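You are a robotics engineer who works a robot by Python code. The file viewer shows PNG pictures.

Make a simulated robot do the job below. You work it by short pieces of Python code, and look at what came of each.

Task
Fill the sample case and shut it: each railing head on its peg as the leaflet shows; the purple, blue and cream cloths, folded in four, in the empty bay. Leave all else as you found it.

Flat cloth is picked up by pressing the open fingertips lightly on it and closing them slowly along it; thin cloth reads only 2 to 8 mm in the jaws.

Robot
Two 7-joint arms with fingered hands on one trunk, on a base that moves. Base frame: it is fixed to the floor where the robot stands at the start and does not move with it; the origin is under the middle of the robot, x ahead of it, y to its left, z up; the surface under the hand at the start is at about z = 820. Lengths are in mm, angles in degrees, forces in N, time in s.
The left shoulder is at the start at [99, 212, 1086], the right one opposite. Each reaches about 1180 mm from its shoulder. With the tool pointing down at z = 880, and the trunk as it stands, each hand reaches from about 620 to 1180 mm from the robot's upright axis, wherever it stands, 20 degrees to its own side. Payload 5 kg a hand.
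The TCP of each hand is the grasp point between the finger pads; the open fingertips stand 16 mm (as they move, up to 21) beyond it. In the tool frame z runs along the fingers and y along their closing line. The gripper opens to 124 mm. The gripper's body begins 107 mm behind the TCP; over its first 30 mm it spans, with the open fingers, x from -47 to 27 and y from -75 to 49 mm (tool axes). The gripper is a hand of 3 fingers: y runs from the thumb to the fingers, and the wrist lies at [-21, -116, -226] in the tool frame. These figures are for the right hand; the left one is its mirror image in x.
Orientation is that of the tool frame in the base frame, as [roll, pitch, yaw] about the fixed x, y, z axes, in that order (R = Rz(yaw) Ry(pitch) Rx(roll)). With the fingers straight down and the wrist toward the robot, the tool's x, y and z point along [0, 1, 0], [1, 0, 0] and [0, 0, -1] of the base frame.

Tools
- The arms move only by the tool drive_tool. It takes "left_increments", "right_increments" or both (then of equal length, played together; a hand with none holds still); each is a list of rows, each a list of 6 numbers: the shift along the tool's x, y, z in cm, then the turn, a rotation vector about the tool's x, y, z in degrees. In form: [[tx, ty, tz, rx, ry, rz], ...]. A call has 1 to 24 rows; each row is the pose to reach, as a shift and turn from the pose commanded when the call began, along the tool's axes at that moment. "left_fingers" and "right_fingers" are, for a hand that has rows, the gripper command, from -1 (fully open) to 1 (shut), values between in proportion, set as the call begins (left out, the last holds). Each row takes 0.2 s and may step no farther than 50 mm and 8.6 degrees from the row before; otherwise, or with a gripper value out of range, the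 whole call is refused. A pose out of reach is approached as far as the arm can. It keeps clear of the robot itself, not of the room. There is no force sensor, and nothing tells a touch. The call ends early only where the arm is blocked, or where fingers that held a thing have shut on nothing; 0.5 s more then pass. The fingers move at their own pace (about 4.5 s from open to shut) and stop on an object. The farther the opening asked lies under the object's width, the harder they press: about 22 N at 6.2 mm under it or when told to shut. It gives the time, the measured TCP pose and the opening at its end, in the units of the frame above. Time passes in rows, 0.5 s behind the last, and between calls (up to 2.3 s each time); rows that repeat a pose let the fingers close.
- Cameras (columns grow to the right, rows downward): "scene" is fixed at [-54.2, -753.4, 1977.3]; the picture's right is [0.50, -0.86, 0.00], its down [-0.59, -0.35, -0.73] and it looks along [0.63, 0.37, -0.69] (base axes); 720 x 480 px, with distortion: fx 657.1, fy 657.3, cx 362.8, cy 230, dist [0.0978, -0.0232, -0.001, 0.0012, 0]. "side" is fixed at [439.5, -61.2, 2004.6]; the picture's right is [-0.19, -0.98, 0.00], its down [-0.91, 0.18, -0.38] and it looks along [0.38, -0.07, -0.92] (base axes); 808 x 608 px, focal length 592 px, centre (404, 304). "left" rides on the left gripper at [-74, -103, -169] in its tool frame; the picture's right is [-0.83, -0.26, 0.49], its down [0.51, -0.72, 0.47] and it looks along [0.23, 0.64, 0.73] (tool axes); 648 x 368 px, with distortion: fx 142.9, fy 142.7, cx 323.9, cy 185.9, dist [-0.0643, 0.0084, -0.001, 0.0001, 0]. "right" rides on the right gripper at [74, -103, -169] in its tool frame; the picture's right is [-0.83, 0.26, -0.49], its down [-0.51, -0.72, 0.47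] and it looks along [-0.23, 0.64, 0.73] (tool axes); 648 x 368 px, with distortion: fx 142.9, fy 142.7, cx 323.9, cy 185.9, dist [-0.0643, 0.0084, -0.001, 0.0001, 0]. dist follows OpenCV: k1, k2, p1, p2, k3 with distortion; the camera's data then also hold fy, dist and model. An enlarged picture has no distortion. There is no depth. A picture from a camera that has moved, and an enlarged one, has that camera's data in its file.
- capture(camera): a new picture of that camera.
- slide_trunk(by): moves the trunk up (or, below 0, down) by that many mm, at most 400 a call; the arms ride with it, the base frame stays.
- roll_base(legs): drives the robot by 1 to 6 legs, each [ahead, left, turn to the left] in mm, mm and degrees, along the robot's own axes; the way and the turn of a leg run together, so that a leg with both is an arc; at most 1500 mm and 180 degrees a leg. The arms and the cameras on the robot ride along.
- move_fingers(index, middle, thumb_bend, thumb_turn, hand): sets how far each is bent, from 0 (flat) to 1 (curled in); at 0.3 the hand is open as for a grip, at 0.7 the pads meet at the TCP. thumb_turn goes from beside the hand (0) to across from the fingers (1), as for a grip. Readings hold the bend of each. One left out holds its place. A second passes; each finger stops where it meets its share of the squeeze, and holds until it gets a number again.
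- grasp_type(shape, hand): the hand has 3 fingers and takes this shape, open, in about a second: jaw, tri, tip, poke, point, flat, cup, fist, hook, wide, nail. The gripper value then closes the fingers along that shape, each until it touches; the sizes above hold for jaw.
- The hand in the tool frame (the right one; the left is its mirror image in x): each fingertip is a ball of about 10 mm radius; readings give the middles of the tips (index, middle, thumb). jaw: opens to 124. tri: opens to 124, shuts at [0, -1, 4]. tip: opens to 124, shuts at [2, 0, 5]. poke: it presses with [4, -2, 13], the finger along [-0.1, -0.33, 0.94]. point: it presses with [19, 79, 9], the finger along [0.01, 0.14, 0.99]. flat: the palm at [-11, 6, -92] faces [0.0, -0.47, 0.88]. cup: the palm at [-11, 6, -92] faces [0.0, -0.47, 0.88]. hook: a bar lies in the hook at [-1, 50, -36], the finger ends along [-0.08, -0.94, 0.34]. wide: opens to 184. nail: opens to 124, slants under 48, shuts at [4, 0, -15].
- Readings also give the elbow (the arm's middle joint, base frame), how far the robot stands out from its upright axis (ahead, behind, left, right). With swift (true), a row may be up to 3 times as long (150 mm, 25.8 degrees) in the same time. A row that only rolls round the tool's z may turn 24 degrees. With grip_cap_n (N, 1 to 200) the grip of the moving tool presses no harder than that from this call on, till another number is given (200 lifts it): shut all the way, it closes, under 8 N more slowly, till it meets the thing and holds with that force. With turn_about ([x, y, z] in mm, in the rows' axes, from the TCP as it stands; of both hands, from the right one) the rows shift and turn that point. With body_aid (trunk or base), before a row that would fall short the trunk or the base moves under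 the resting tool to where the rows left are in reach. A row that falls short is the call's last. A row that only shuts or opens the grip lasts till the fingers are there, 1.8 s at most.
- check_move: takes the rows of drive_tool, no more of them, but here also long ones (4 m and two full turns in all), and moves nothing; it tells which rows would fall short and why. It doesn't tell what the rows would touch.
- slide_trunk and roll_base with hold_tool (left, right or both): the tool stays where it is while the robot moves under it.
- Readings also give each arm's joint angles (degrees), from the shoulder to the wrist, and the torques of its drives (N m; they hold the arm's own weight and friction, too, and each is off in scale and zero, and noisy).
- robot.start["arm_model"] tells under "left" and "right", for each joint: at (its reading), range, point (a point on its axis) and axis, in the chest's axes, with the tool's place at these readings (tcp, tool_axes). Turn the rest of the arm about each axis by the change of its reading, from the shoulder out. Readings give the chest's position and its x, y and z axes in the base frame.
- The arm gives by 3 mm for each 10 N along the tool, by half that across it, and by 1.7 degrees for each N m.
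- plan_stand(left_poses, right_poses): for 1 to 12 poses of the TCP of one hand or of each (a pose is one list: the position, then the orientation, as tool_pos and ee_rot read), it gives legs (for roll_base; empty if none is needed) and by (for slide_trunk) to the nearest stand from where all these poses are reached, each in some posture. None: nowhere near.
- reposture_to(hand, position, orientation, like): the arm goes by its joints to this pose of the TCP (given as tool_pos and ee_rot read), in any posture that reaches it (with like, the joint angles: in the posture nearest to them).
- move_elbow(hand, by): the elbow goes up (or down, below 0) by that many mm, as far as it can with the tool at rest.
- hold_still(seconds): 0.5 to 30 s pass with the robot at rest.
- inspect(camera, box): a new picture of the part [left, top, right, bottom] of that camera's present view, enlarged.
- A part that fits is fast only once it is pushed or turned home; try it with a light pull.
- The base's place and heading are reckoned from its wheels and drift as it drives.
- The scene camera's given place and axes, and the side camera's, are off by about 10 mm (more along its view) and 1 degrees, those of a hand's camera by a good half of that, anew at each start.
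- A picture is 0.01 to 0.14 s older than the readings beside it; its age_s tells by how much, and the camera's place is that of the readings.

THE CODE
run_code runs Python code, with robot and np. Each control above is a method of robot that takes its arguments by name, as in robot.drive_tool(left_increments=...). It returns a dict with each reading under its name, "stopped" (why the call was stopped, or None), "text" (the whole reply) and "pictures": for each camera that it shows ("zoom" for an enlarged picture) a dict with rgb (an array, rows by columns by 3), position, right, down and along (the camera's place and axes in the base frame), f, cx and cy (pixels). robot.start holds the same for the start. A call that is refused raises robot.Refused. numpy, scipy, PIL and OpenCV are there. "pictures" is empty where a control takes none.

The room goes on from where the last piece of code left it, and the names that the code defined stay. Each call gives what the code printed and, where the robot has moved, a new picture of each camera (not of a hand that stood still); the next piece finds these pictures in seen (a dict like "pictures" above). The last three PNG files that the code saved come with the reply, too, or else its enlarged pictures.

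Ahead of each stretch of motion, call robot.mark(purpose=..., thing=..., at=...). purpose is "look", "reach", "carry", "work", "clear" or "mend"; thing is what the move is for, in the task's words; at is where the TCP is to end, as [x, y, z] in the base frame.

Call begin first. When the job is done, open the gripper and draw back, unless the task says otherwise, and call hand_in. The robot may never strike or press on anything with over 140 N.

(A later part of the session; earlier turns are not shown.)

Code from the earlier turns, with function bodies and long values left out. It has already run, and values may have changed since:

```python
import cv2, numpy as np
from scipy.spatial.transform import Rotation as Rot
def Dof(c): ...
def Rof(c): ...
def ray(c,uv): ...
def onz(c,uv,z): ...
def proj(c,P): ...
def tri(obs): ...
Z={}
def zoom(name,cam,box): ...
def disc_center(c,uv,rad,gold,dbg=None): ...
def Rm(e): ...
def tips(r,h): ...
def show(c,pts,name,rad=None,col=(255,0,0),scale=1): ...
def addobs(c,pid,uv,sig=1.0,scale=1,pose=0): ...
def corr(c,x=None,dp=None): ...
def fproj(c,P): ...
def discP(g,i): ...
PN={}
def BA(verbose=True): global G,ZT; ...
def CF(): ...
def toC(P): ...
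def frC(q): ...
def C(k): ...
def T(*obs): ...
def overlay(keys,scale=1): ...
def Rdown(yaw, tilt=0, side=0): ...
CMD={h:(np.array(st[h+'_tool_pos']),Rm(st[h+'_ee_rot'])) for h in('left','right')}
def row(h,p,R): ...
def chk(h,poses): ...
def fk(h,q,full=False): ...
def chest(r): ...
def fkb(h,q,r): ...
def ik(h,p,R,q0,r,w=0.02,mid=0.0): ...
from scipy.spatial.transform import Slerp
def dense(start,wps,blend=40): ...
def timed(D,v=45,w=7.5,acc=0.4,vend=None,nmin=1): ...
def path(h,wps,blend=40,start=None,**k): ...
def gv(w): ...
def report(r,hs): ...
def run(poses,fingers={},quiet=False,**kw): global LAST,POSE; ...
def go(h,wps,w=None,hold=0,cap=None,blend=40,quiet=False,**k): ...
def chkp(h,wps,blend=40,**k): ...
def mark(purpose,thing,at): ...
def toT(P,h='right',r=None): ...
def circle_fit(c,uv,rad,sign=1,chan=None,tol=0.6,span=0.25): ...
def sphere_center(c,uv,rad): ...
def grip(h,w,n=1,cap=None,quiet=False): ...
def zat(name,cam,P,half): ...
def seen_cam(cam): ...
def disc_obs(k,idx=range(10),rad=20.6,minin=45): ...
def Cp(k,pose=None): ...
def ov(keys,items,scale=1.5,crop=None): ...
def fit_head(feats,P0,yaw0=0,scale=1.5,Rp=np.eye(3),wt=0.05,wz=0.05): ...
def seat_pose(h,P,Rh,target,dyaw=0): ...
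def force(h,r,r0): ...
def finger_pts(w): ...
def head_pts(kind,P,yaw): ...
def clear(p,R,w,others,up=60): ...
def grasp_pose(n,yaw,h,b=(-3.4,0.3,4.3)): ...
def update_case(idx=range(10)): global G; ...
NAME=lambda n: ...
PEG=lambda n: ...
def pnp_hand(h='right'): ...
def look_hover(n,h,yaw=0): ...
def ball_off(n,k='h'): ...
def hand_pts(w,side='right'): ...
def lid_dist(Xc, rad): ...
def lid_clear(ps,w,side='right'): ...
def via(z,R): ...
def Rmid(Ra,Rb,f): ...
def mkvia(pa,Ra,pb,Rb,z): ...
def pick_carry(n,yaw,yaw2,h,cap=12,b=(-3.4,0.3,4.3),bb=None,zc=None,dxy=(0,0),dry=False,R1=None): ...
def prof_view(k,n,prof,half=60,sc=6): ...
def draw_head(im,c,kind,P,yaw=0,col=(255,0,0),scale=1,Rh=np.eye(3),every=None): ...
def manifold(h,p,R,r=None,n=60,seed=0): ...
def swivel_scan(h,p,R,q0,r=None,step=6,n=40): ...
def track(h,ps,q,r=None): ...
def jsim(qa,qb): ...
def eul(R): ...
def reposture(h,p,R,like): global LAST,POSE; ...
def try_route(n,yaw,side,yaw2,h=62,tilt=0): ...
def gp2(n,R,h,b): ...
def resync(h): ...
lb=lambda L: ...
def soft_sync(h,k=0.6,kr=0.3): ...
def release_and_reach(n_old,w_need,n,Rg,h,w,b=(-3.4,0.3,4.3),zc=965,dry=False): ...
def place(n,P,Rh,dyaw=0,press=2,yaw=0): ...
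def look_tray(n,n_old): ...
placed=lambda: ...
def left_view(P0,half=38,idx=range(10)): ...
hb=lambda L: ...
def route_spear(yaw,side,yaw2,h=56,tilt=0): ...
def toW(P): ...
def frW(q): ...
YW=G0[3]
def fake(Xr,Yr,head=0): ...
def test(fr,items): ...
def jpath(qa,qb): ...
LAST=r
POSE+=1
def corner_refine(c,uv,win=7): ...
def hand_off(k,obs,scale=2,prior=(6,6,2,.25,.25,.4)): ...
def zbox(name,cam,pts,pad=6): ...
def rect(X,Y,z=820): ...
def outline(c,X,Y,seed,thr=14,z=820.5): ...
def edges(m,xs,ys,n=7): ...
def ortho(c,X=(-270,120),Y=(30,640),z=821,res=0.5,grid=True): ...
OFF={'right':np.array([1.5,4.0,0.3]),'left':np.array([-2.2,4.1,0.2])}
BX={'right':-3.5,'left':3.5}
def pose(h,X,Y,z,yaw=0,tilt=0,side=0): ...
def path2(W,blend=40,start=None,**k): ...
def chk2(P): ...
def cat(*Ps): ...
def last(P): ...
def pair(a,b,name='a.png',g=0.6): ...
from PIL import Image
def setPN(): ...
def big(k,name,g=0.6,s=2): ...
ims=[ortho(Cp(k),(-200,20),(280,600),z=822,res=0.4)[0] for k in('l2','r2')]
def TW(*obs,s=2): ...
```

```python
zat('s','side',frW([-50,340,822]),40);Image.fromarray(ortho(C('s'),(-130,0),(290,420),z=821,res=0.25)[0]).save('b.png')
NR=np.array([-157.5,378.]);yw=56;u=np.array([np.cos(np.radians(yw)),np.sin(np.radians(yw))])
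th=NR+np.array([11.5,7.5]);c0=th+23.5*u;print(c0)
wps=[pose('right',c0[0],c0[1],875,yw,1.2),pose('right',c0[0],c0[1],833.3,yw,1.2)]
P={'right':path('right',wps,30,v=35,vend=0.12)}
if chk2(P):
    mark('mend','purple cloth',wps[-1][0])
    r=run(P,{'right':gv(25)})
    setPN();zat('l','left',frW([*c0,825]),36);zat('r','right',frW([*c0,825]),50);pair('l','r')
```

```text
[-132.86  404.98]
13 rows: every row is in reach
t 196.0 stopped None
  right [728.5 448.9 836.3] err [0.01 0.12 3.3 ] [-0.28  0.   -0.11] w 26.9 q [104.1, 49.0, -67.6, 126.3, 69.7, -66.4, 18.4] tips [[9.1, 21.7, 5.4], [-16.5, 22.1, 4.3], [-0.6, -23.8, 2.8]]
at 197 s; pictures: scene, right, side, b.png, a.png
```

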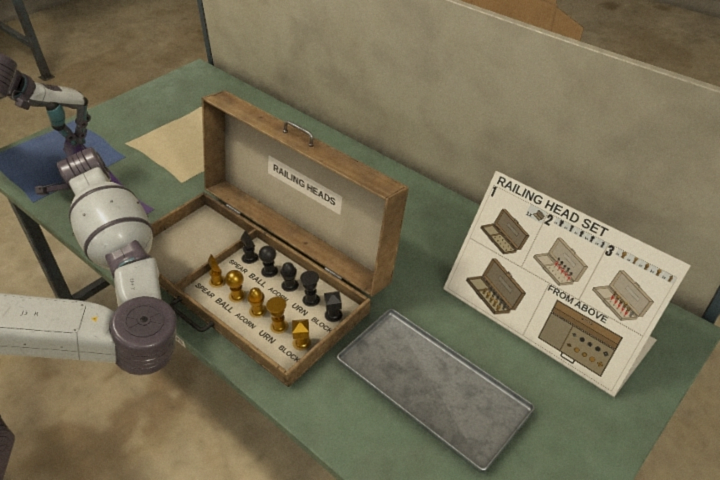

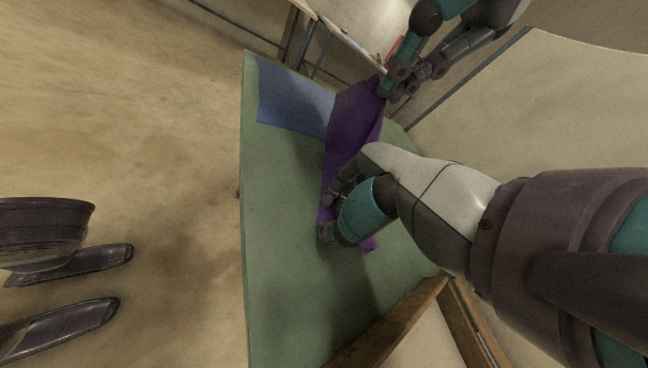

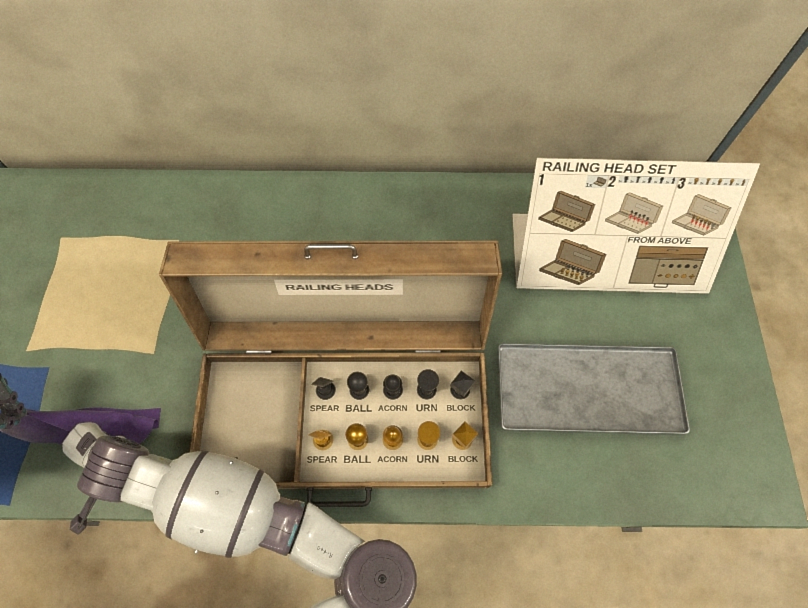

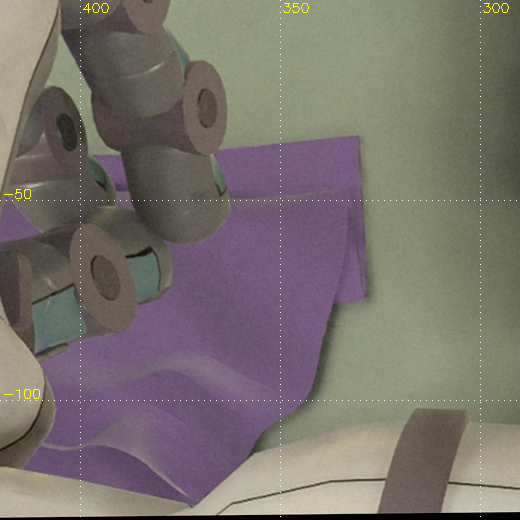

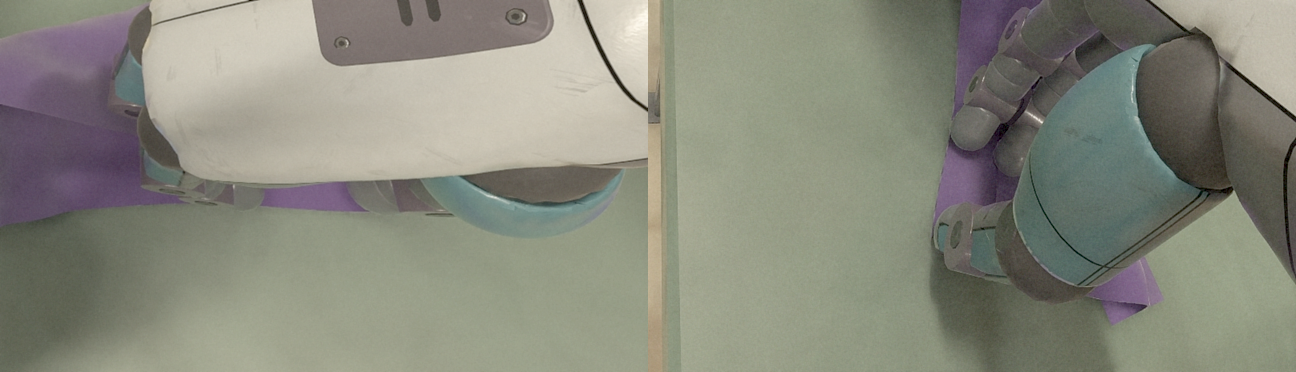

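```python
tg=pose('right',c0[0],c0[1],833.5,yw,2.8)
r=run({'right':[tg]*7},{'right':1.0})
setPN();zat('l','left',frW([*c0,825]),36);zat('r','right',frW([*c0,825]),36);pair('l','r')
```

```text
t 198.6 stopped None
  right [727.8 448.5 836.6] err [-0.69 -0.28  3.4 ] [-0.21 -0.07 -0.01] w 0.0 q [103.2, 49.9, -67.1, 127.0, 69.0, -64.6, 18.3] tips [[10.5, 3.1, 4.9], [-14.8, 1.8, 4.2], [-1.3, -5.9, 4.6]]
at 199 s; pictures: scene, right, side, a.png
```

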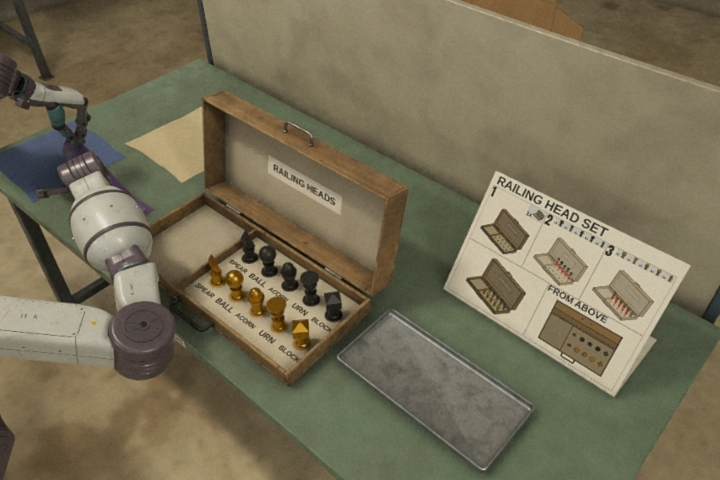

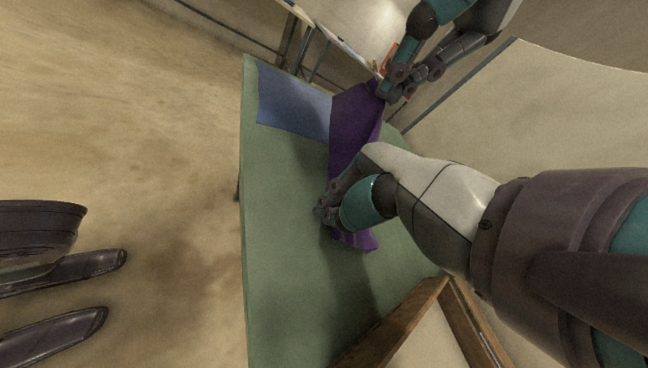

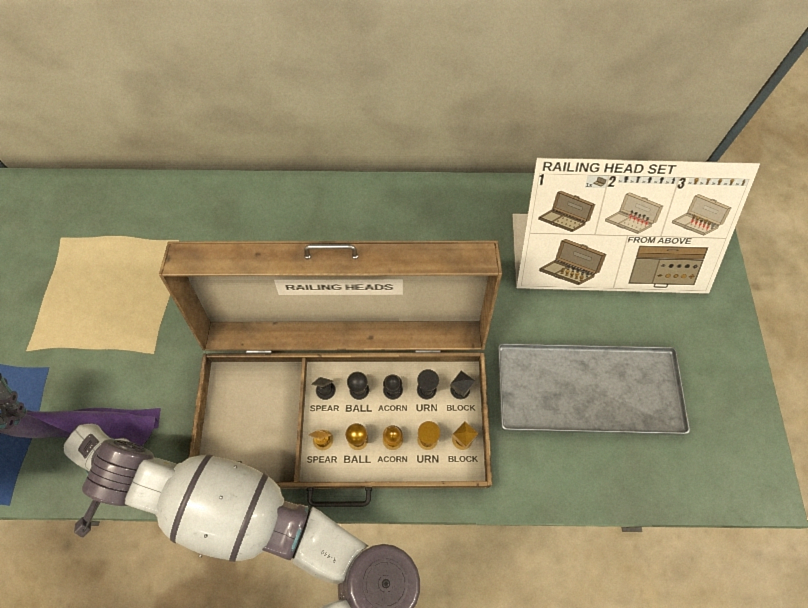

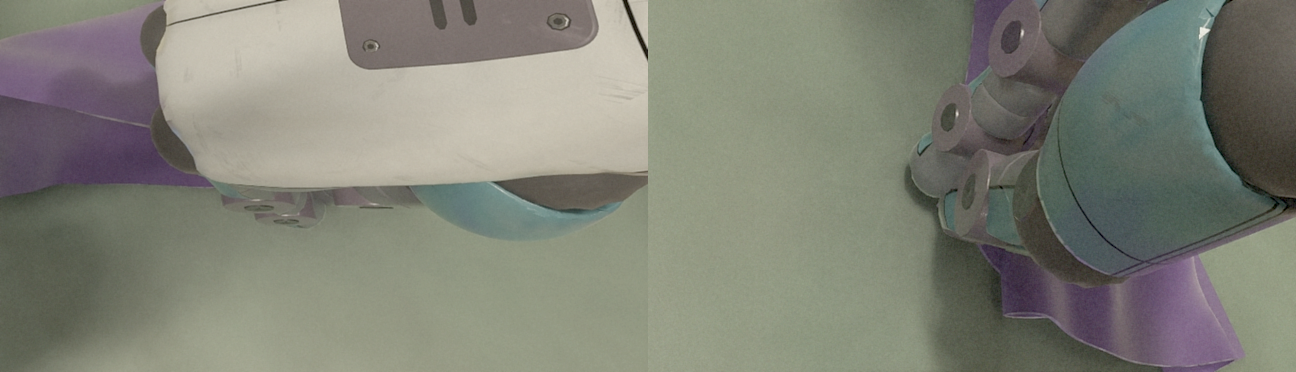

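```python
tg=pose('right',c0[0]-4,c0[1]-16,868,yw,2.8)
mark('mend','purple cloth',tg[0])
r=go('right',[pose('right',c0[0],c0[1],848,yw,2.8),tg],v=12,blend=8)
setPN();zat('l','left',frW([*c0,835]),45);zat('r','right',frW([*c0,835]),50);pair('l','r')
```

```text
t 200.9 stopped None
  right [721.5 433.7 867.7] err [ 0.17 -0.22  0.  ] [-0.07 -0.21 -0.01] w 0.0 q [105.0, 51.8, -64.7, 128.0, 73.1, -66.1, 17.3] tips [[9.5, 5.6, 5.8], [-16.4, 6.5, 5.0], [-1.9, -6.2, 2.1]]
at 201 s; pictures: scene, right, side, a.png
```

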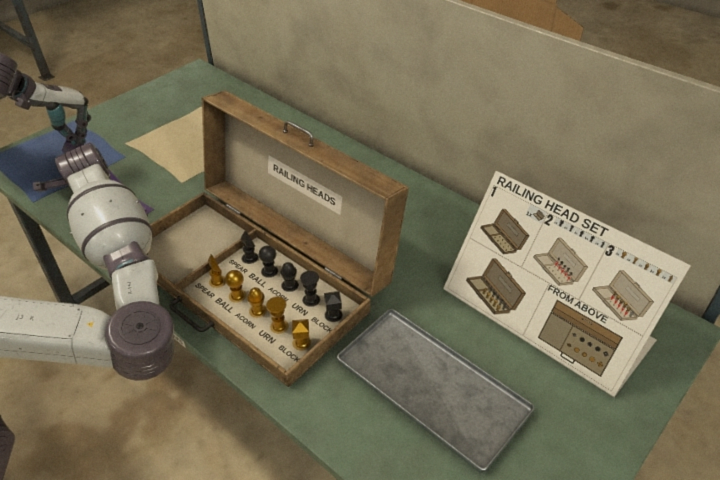

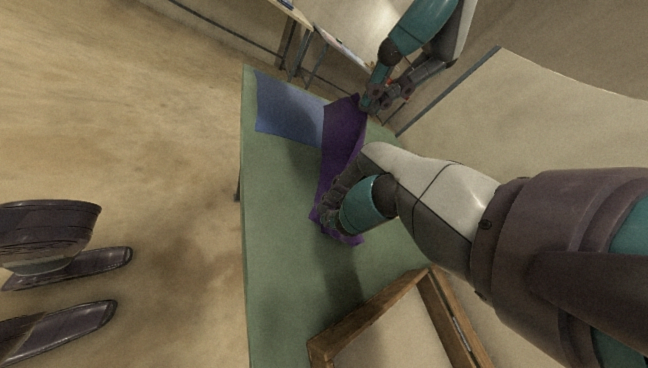

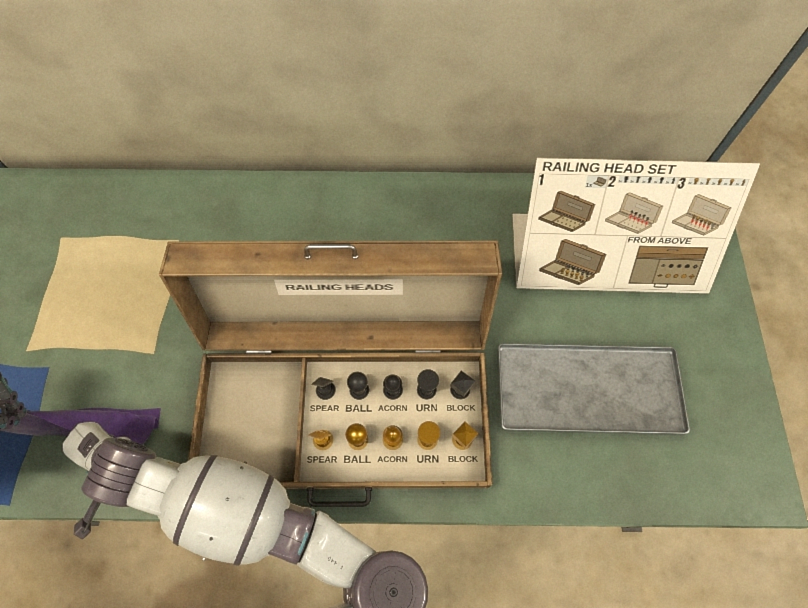

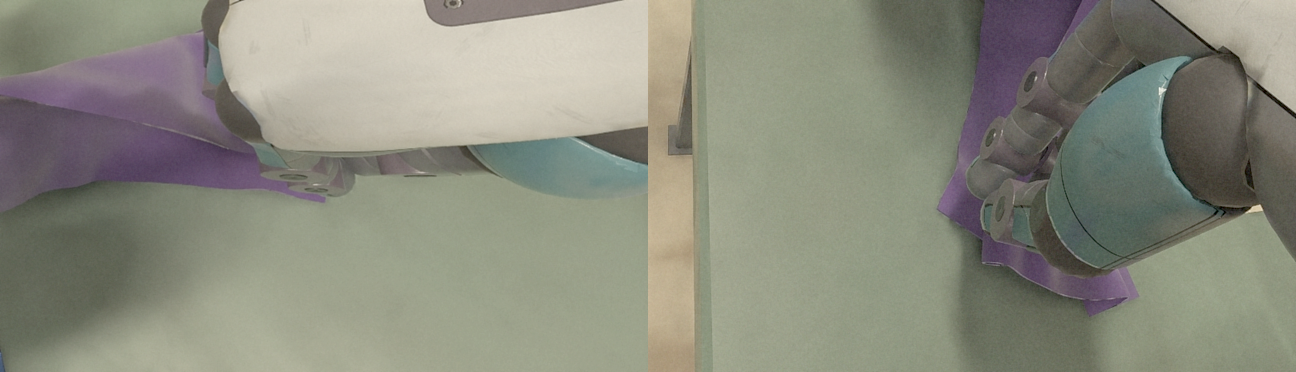

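```python
zat('l','left',frW([-110,420,825]),50);zat('r','right',frW([-110,420,825]),70);zbox('s','side',rect((-180,-20),(310,560)))
ims=[ortho(Cp(k) if k!='s' else C(k),(-200,0),(310,560),z=821,res=0.5)[0] for k in('l','r','s')]
Image.fromarray(np.hstack(ims)).save('a.png');big('r','b.png')
zat('r4','right',frW([-84,530,960]),36);big('r4','c.png')
```

```text
at 201 s; pictures: a.png, b.png, c.png
```

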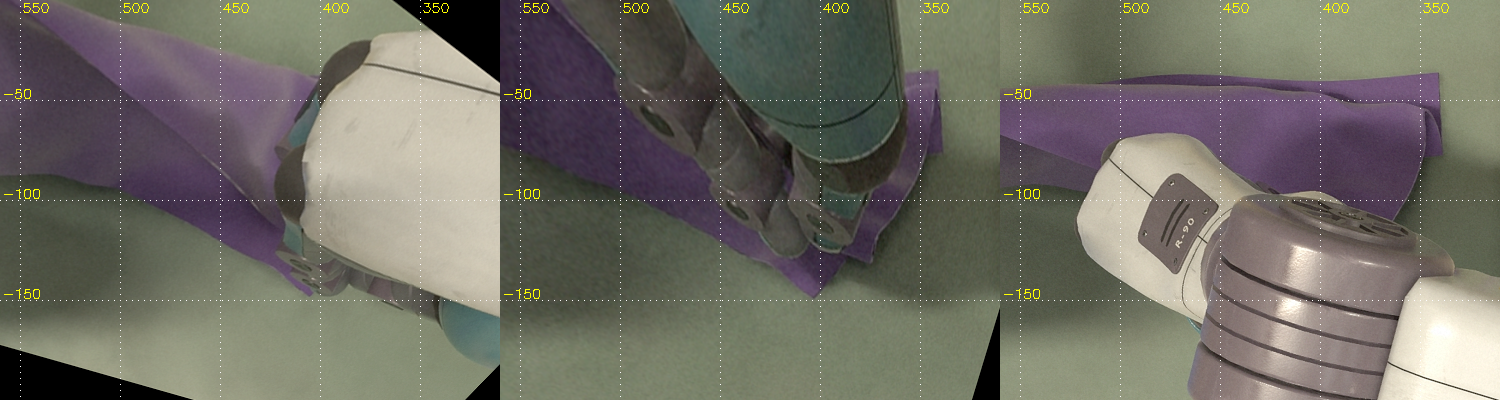

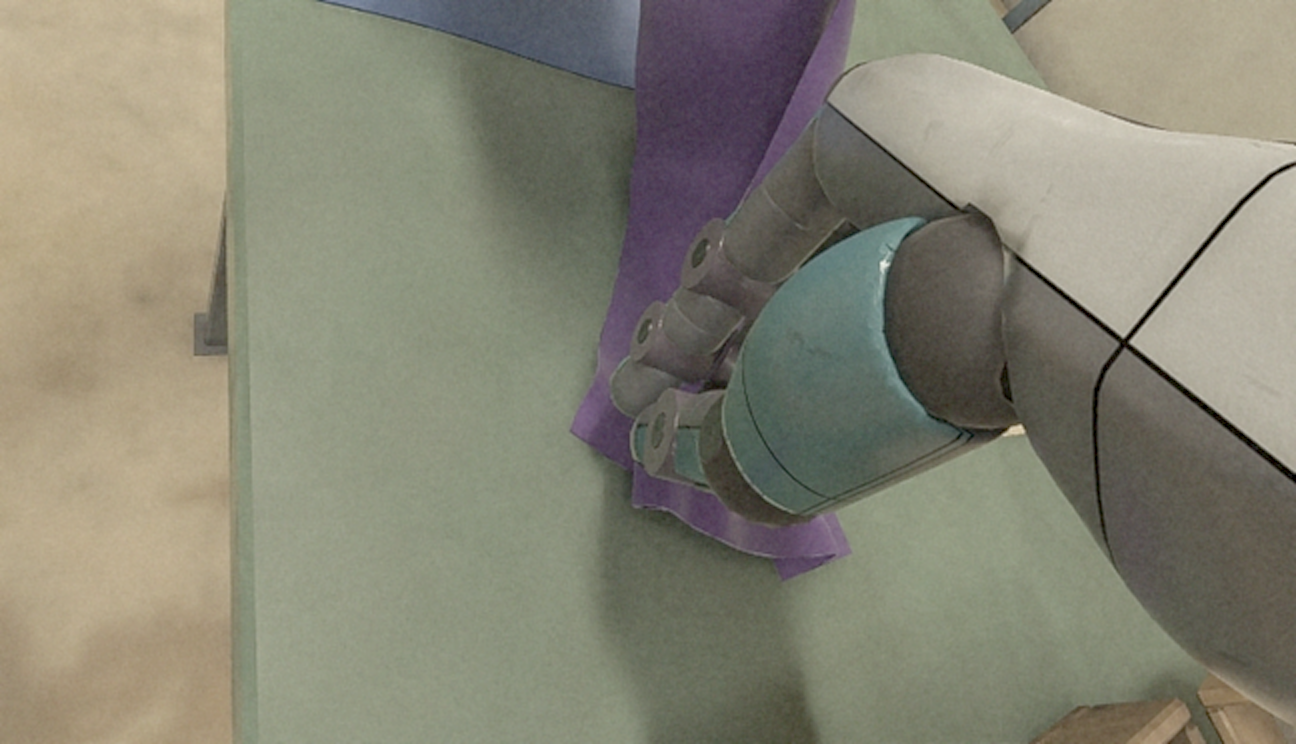

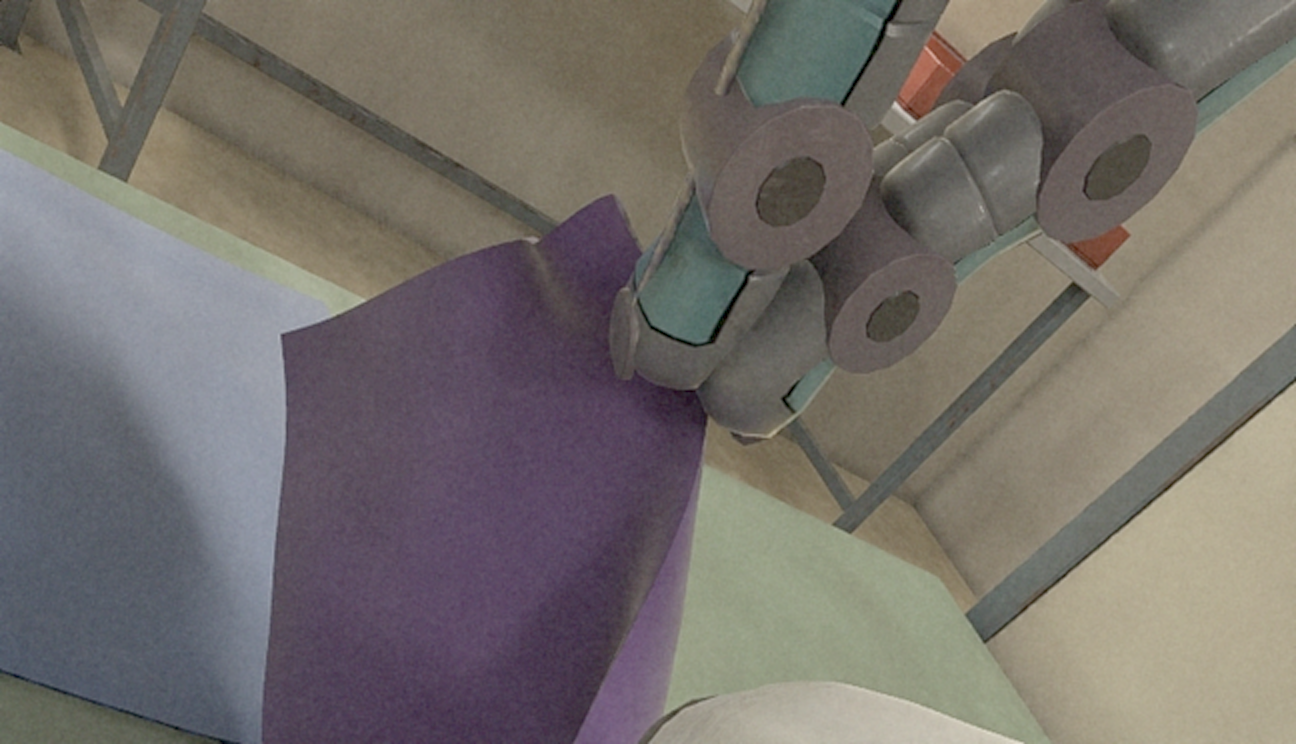

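```python
print(BX)
def at_tip(h,XY,tip,z,yaw,tilt=0,side=0):
    """told pose that puts tool point `tip` over table point XY with TCP height z (true)"""
    R=Rdown(YW+yaw,tilt,side);d=R@np.array(tip,float);p=frW([XY[0],XY[1],z])-[d[0],d[1],0]-OFF[h];return p,R
def hh(Pl,Pr,wl=0,wr=0):
    A=hand_pts(wl,'left');B=hand_pts(wr,'right')
    ex=np.array([(-21,-116,-226-d,50) for d in(-30,30,55)]);A=np.vstack([A,ex*[-1,1,1,1]]);B=np.vstack([B,ex])
    a=A[:,:3]@Pl[1].T+Pl[0];b=B[:,:3]@Pr[1].T+Pr[0]
    D=np.linalg.norm(a[:,None]-b[None],axis=2)-A[:,3][:,None]-B[:,3][None];i,j=np.unravel_index(D.argmin(),D.shape);return round(float(D.min()),1),A[i].round(),B[j].round()
for ly,lz in[(0,985),(0,968),(-15,968),(-25,968),(-35,968)]:
    Lp=pose('left',-84,530,lz,ly,1.2)
    print(ly,lz,hh(Lp,at_tip('right',(-134,408),(0,-33,13),832.5,-10,5),0,43),hh(Lp,at_tip('right',(-190,416),(0,-67,13),832.5,-10,2.8),0,112),hh(Lp,at_tip('right',(-134,408),(0,-33,13),865,-10,5),0,43))
```

```text
{'right': -3.5, 'left': 3.5}
0 985 (17.3, array([ -74., -103., -169.,   22.]), array([ -21., -116., -281.,   50.])) (22.6, array([ -74., -103., -169.,   22.]), array([ -21., -116., -281.,   50.])) (4.2, array([ -74., -103., -169.,   22.]), array([ -21., -116., -281.,   50.]))
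0 968 (9.1, array([ -74., -103., -169.,   22.]), array([ -21., -116., -281.,   50.])) (15.9, array([ -74., -103., -169.,   22.]), array([ -21., -116., -281.,   50.])) (2.2, array([ -74., -103., -169.,   22.]), array([ -21., -116., -281.,   50.]))
-15 968 (21.3, array([ -74., -103., -169.,   22.]), array([ -21., -116., -281.,   50.])) (25.3, array([ -74., -103., -169.,   22.]), array([ -21., -116., -281.,   50.])) (15.4, array([ -74., -103., -169.,   22.]), array([ -21., -116., -281.,   50.]))
-25 968 (38.1, array([ -74., -103., -169.,   22.]), array([ -21., -116., -281.,   50.])) (40.8, array([ -74., -103., -169.,   22.]), array([ -21., -116., -281.,   50.])) (33.2, array([ -74., -103., -169.,   22.]), array([ -21., -116., -281.,   50.]))
-35 968 (58.5, array([ -74., -103., -169.,   22.]), array([ -21., -116., -281.,   50.])) (60.5, array([ -74., -103., -169.,   22.]), array([ -21., -116., -281.,   50.])) (54.3, array([ -74., -103., -169.,   22.]), array([ -21., -116., -281.,   50.]))
at 201 s; pictures: none, as the robot has not moved
```

```python
Lp=pose('left',-84,530,968,-25,1.2)
a=at_tip('right',(-134,408),(0,-33,13),864,-10,5);b=at_tip('right',(-134,408),(0,-33,13),832.5,-10,5)
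Pr=path('right',[a,b],14,v=30,vend=0.15);Pl=path('left',[Lp],v=12,w=6)
P={'right':Pr,'left':Pl};print(len(Pr),len(Pl),min(hh(Pl[min(i,len(Pl)-1)],Pr[i],0,43)[0] for i in range(len(Pr))))
if chk2(P):
    mark('mend','purple cloth',b[0])
    r=run(P,{'right':gv(42)})
    setPN();zat('l','left',frW([-110,400,825]),45);zat('r','right',frW([-110,400,825]),50);pair('l','r')
```

```text
14 7 34.9
14 rows: every row is in reach
t 204.8 stopped None
  right [759.5 438.5 838.1] err [-0.42  0.77  5.9 ] [ 0.39  0.17 -0.11] w 42.4 q [104.5, 36.1, -71.0, 129.8, 36.4, -107.2, 86.5] tips [[9.3, 29.7, 5.4], [-16.4, 30.9, 4.9], [-0.4, -30.9, 3.1]]
  left [805.7 555.8 968.1] err [-0.01 -0.1   0.3 ] [-0.08  0.06  0.19] w 0.0 q [112.7, 46.9, -58.8, 124.5, 65.5, -86.9, 46.3] tips [[-8.2, -1.1, 4.8], [16.1, 2.4, 5.5], [1.2, -11.3, 3.9]]
at 205 s; pictures: scene, right, left, side, a.png
```

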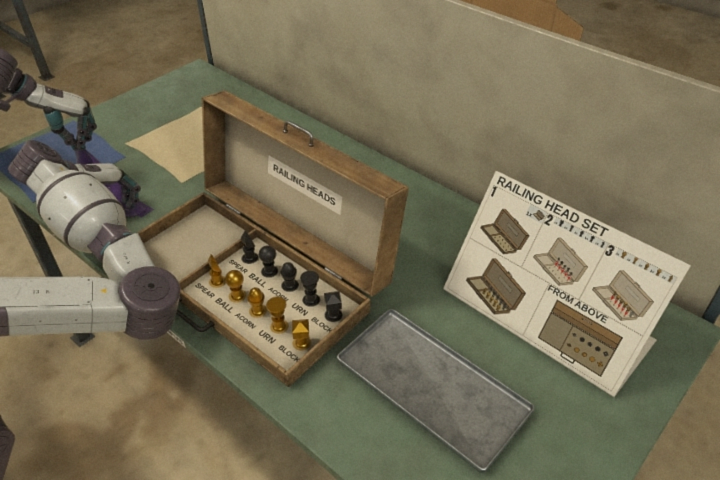

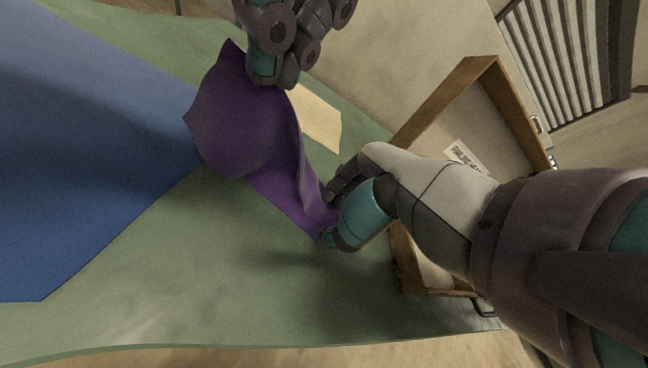

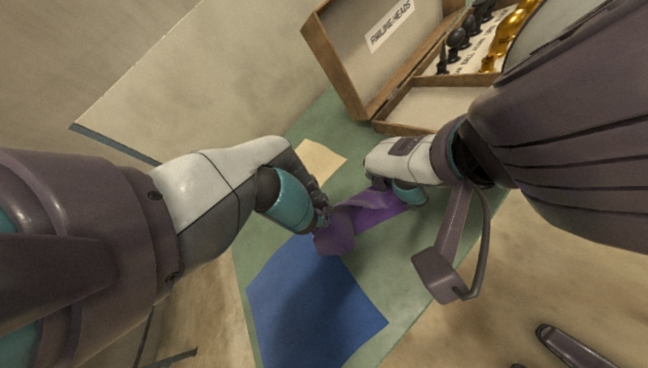

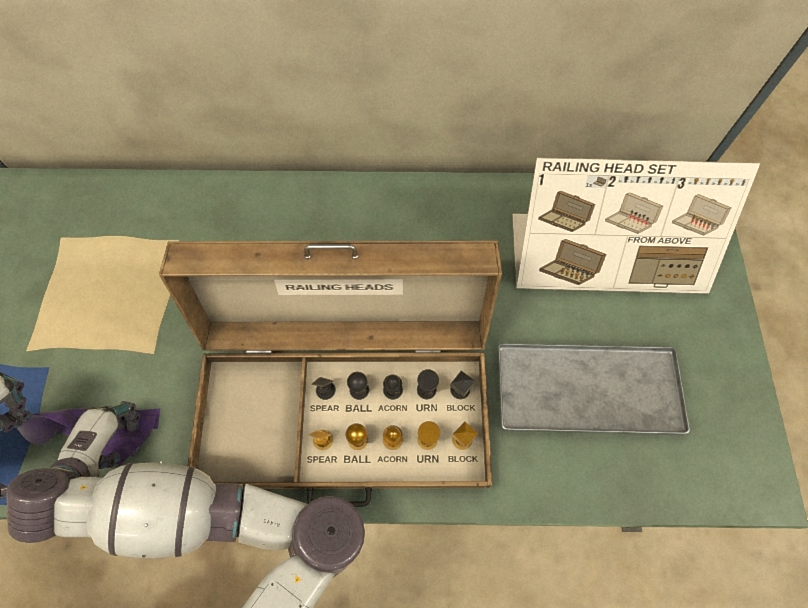

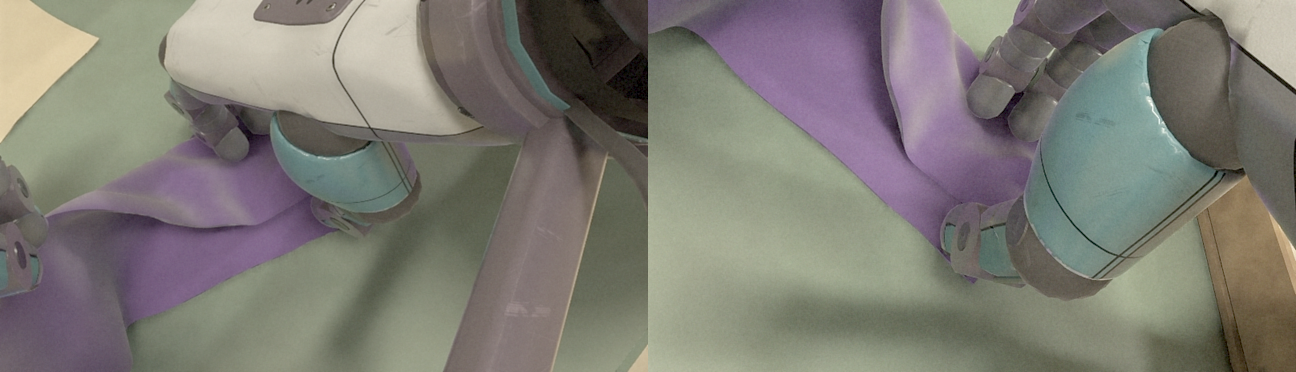

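```python
u=np.array([np.cos(np.radians(-10)),np.sin(np.radians(-10))])
th=np.array([-134,408.])-u*32
b=at_tip('right',th,(0,-52,13),833.3,-10,3.6)
p0,R0=CMD['right'];n=7
ps=[(p0+(b[0]-p0)*(k+1)/n,Slerp([0,1],Rot.from_matrix([R0,b[1]]))((k+1)/n).as_matrix()) for k in range(n)]
mark('mend','purple cloth',b[0])
r=run({'right':ps},{'right':gv(80)})
setPN();zat('l','left',frW([-110,400,825]),45);zat('r','right',frW([-120,400,825]),55);pair('l','r')
```

```text
t 206.8 stopped None
  right [747.5 443.4 837. ] err [-0.65  0.99  4.  ] [ 0.15  0.37 -0.21] w 43.4 q [104.1, 35.6, -70.4, 130.6, 37.9, -108.9, 87.1] tips [[7.4, 27.9, 4.5], [-15.9, 30.1, 4.7], [-0.1, -29.9, 3.3]]
at 207 s; pictures: scene, right, side, a.png
```

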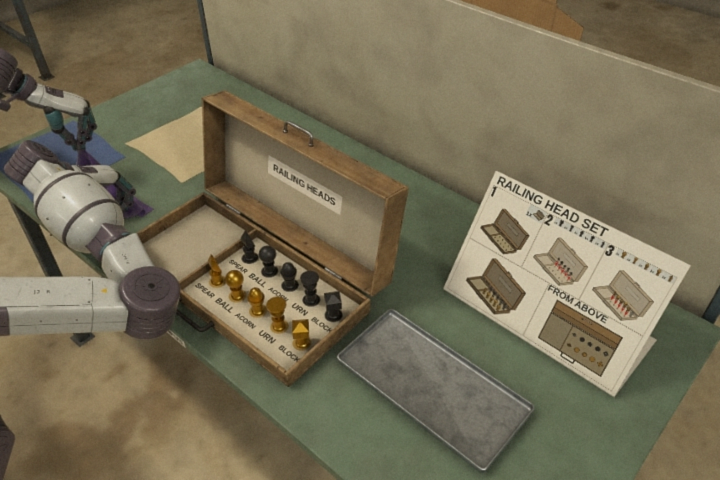

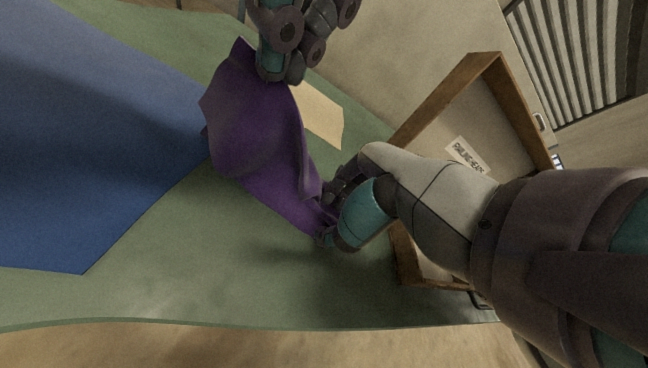

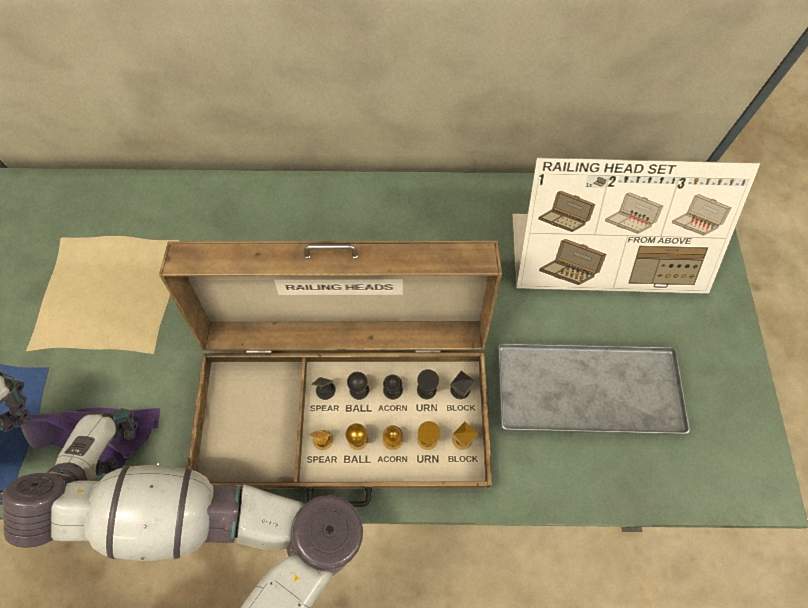

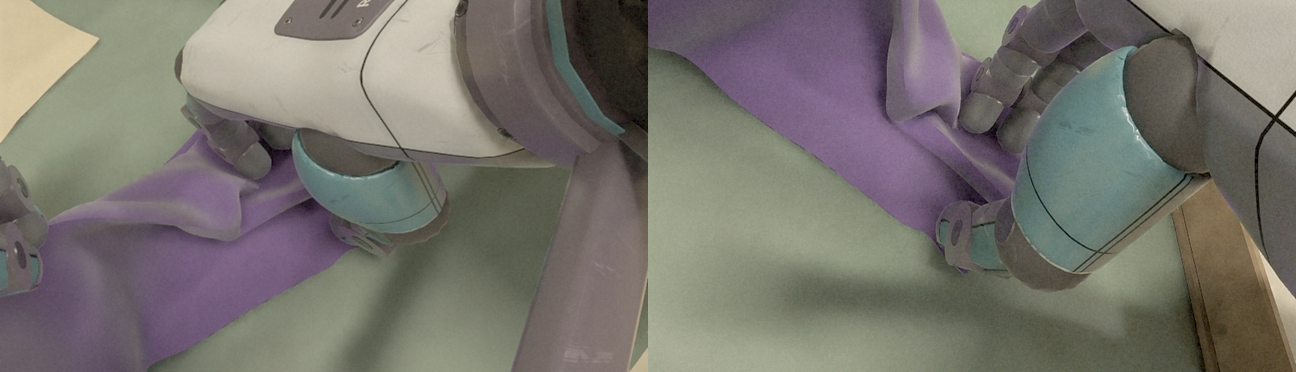

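```python
print(LAST['right_bend'])
pm=np.array(LAST['right_tool_pos']);Rm_=Rm(LAST['right_ee_rot']);th0=toW(pm+OFF['right']+Rm_@np.array([0,-30,3.3]));print(th0)
def thumb_pose(XY,zc,yaw,tilt,t=31):
    R=Rdown(YW+yaw,tilt);return frW([XY[0],XY[1],zc])-R@np.array([0,-t,3.3])-OFF['right'],R
zc=th0[2]-3.3
wps=[thumb_pose(th0[:2]+[-8,-3],zc,-8,15),thumb_pose((-207,388),zc,0,16)]
Pr=path('right',wps,6,v=9,w=3.5)
print(min(hh(CMD['left'],p,0,43)[0] for p in Pr))
if chk2({'right':Pr}):
    mark('mend','purple cloth',wps[-1][0])
    r=run({'right':Pr},{'right':gv(43)})
    setPN();zat('l','left',frW([-130,400,825]),55);zat('r','right',frW([-130,400,825]),60);pair('l','r')
```

```text
[0.59, 0.57, 0.56, 1.0]
[-145.35  410.8   832.33]
40.6
12 rows: right hand would fall short: row 10, 11, 12 (row 10: joint 4 at its end (1 is at the shoulder); short by 4.0 mm and 1.0 degrees; the last pose is in reach with the trunk moved by 50.0 mm; with body_aid the robot looks for a place from which the rows are in reach)
at 208 s; pictures: scene, side
```

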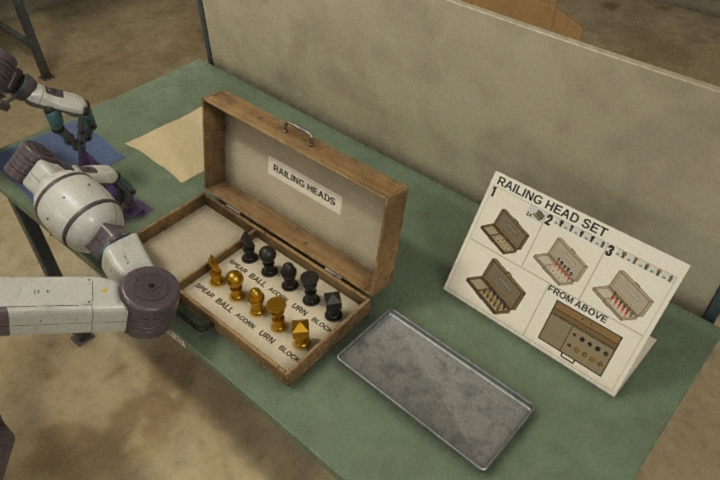

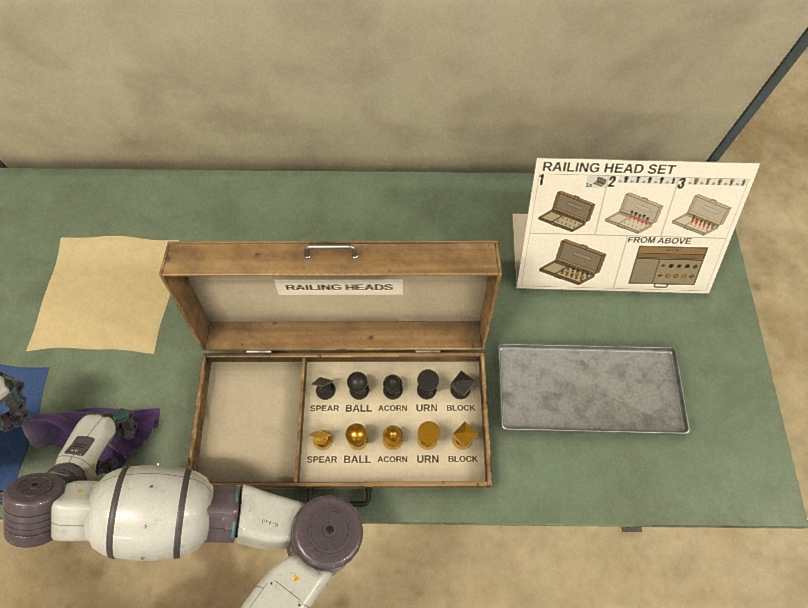

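```python
wps=[thumb_pose(th0[:2]+[-8,-3],zc,-8,12.5),thumb_pose((-207,388),zc,22,12.5)]
Pr=path('right',wps,6,v=9,w=4)
print(min(hh(CMD['left'],p,0,43)[0] for p in Pr))
if chk2({'right':Pr}):
    mark('mend','purple cloth',wps[-1][0])
    r=run({'right':Pr},{'right':gv(43)})
    setPN();zat('l','left',frW([-130,400,825]),55);zat('r','right',frW([-130,400,825]),60);pair('l','r')
```

```text
41.3
12 rows: every row is in reach
t 210.3 stopped None
  right [686.9 450.5 842.7] err [2.94 0.54 4.04] [-0.45  0.22 -0.21] w 43.7 q [104.5, 50.4, -74.8, 143.7, 34.7, -80.9, 68.0] tips [[7.6, 31.3, 4.8], [-16.4, 30.9, 5.1], [-0.7, -33.4, 2.9]]
at 211 s; pictures: scene, right, side, a.png
```

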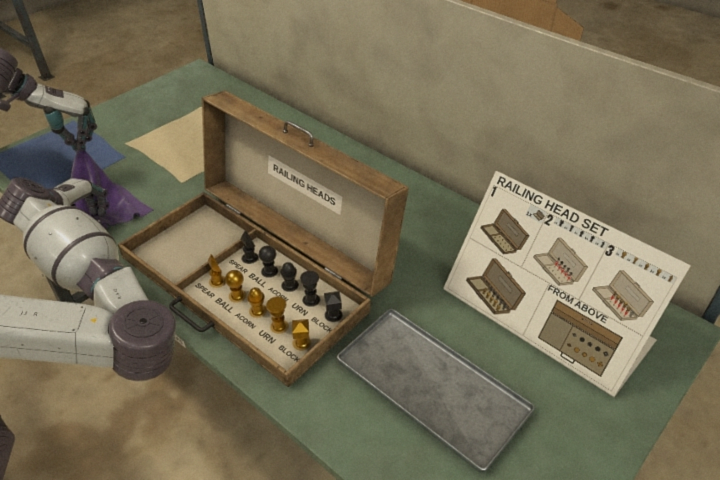

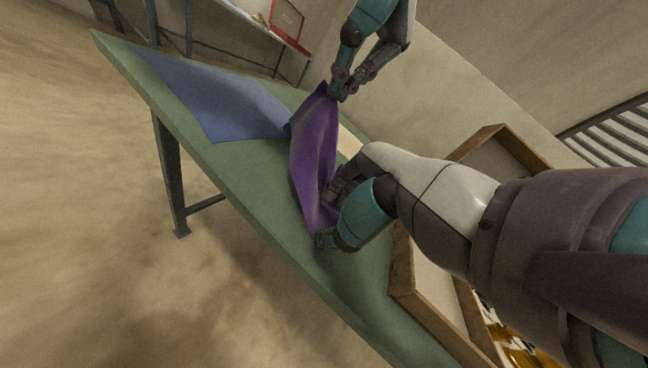

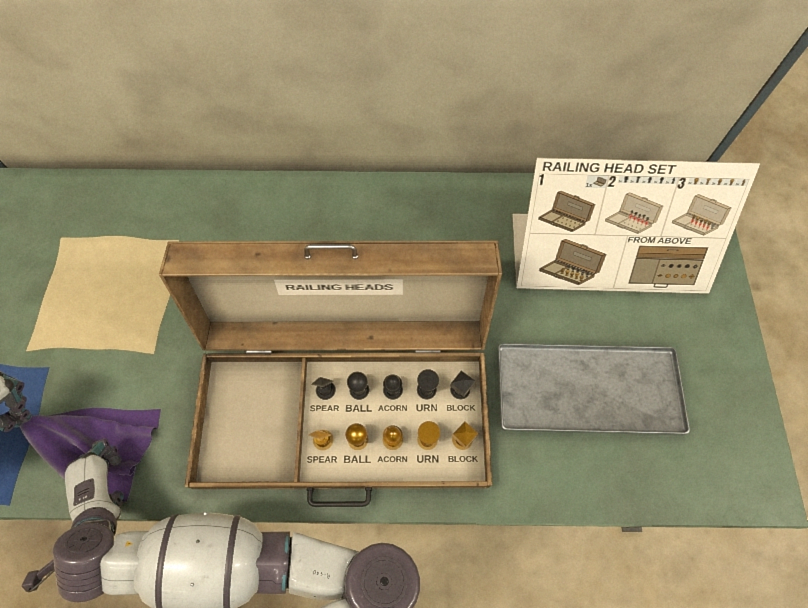

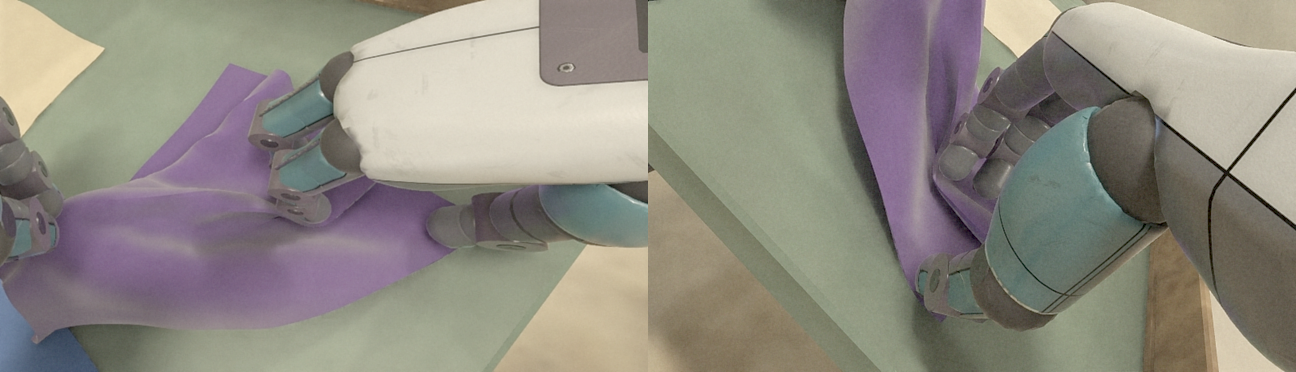

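```python
zbox('s','side',rect((-240,-10),(320,580)));zbox('sc','scene',rect((-240,-10),(320,580))+[frW([-84,530,980])])
ims=[ortho(Cp(k) if k!='s' else C(k),(-240,0),(310,560),z=822,res=0.35)[0] for k in('s','l')]
Image.fromarray(np.hstack(ims)).save('a.png');big('sc','b.png',s=1.6)
```

```text
at 211 s; pictures: a.png, b.png
```

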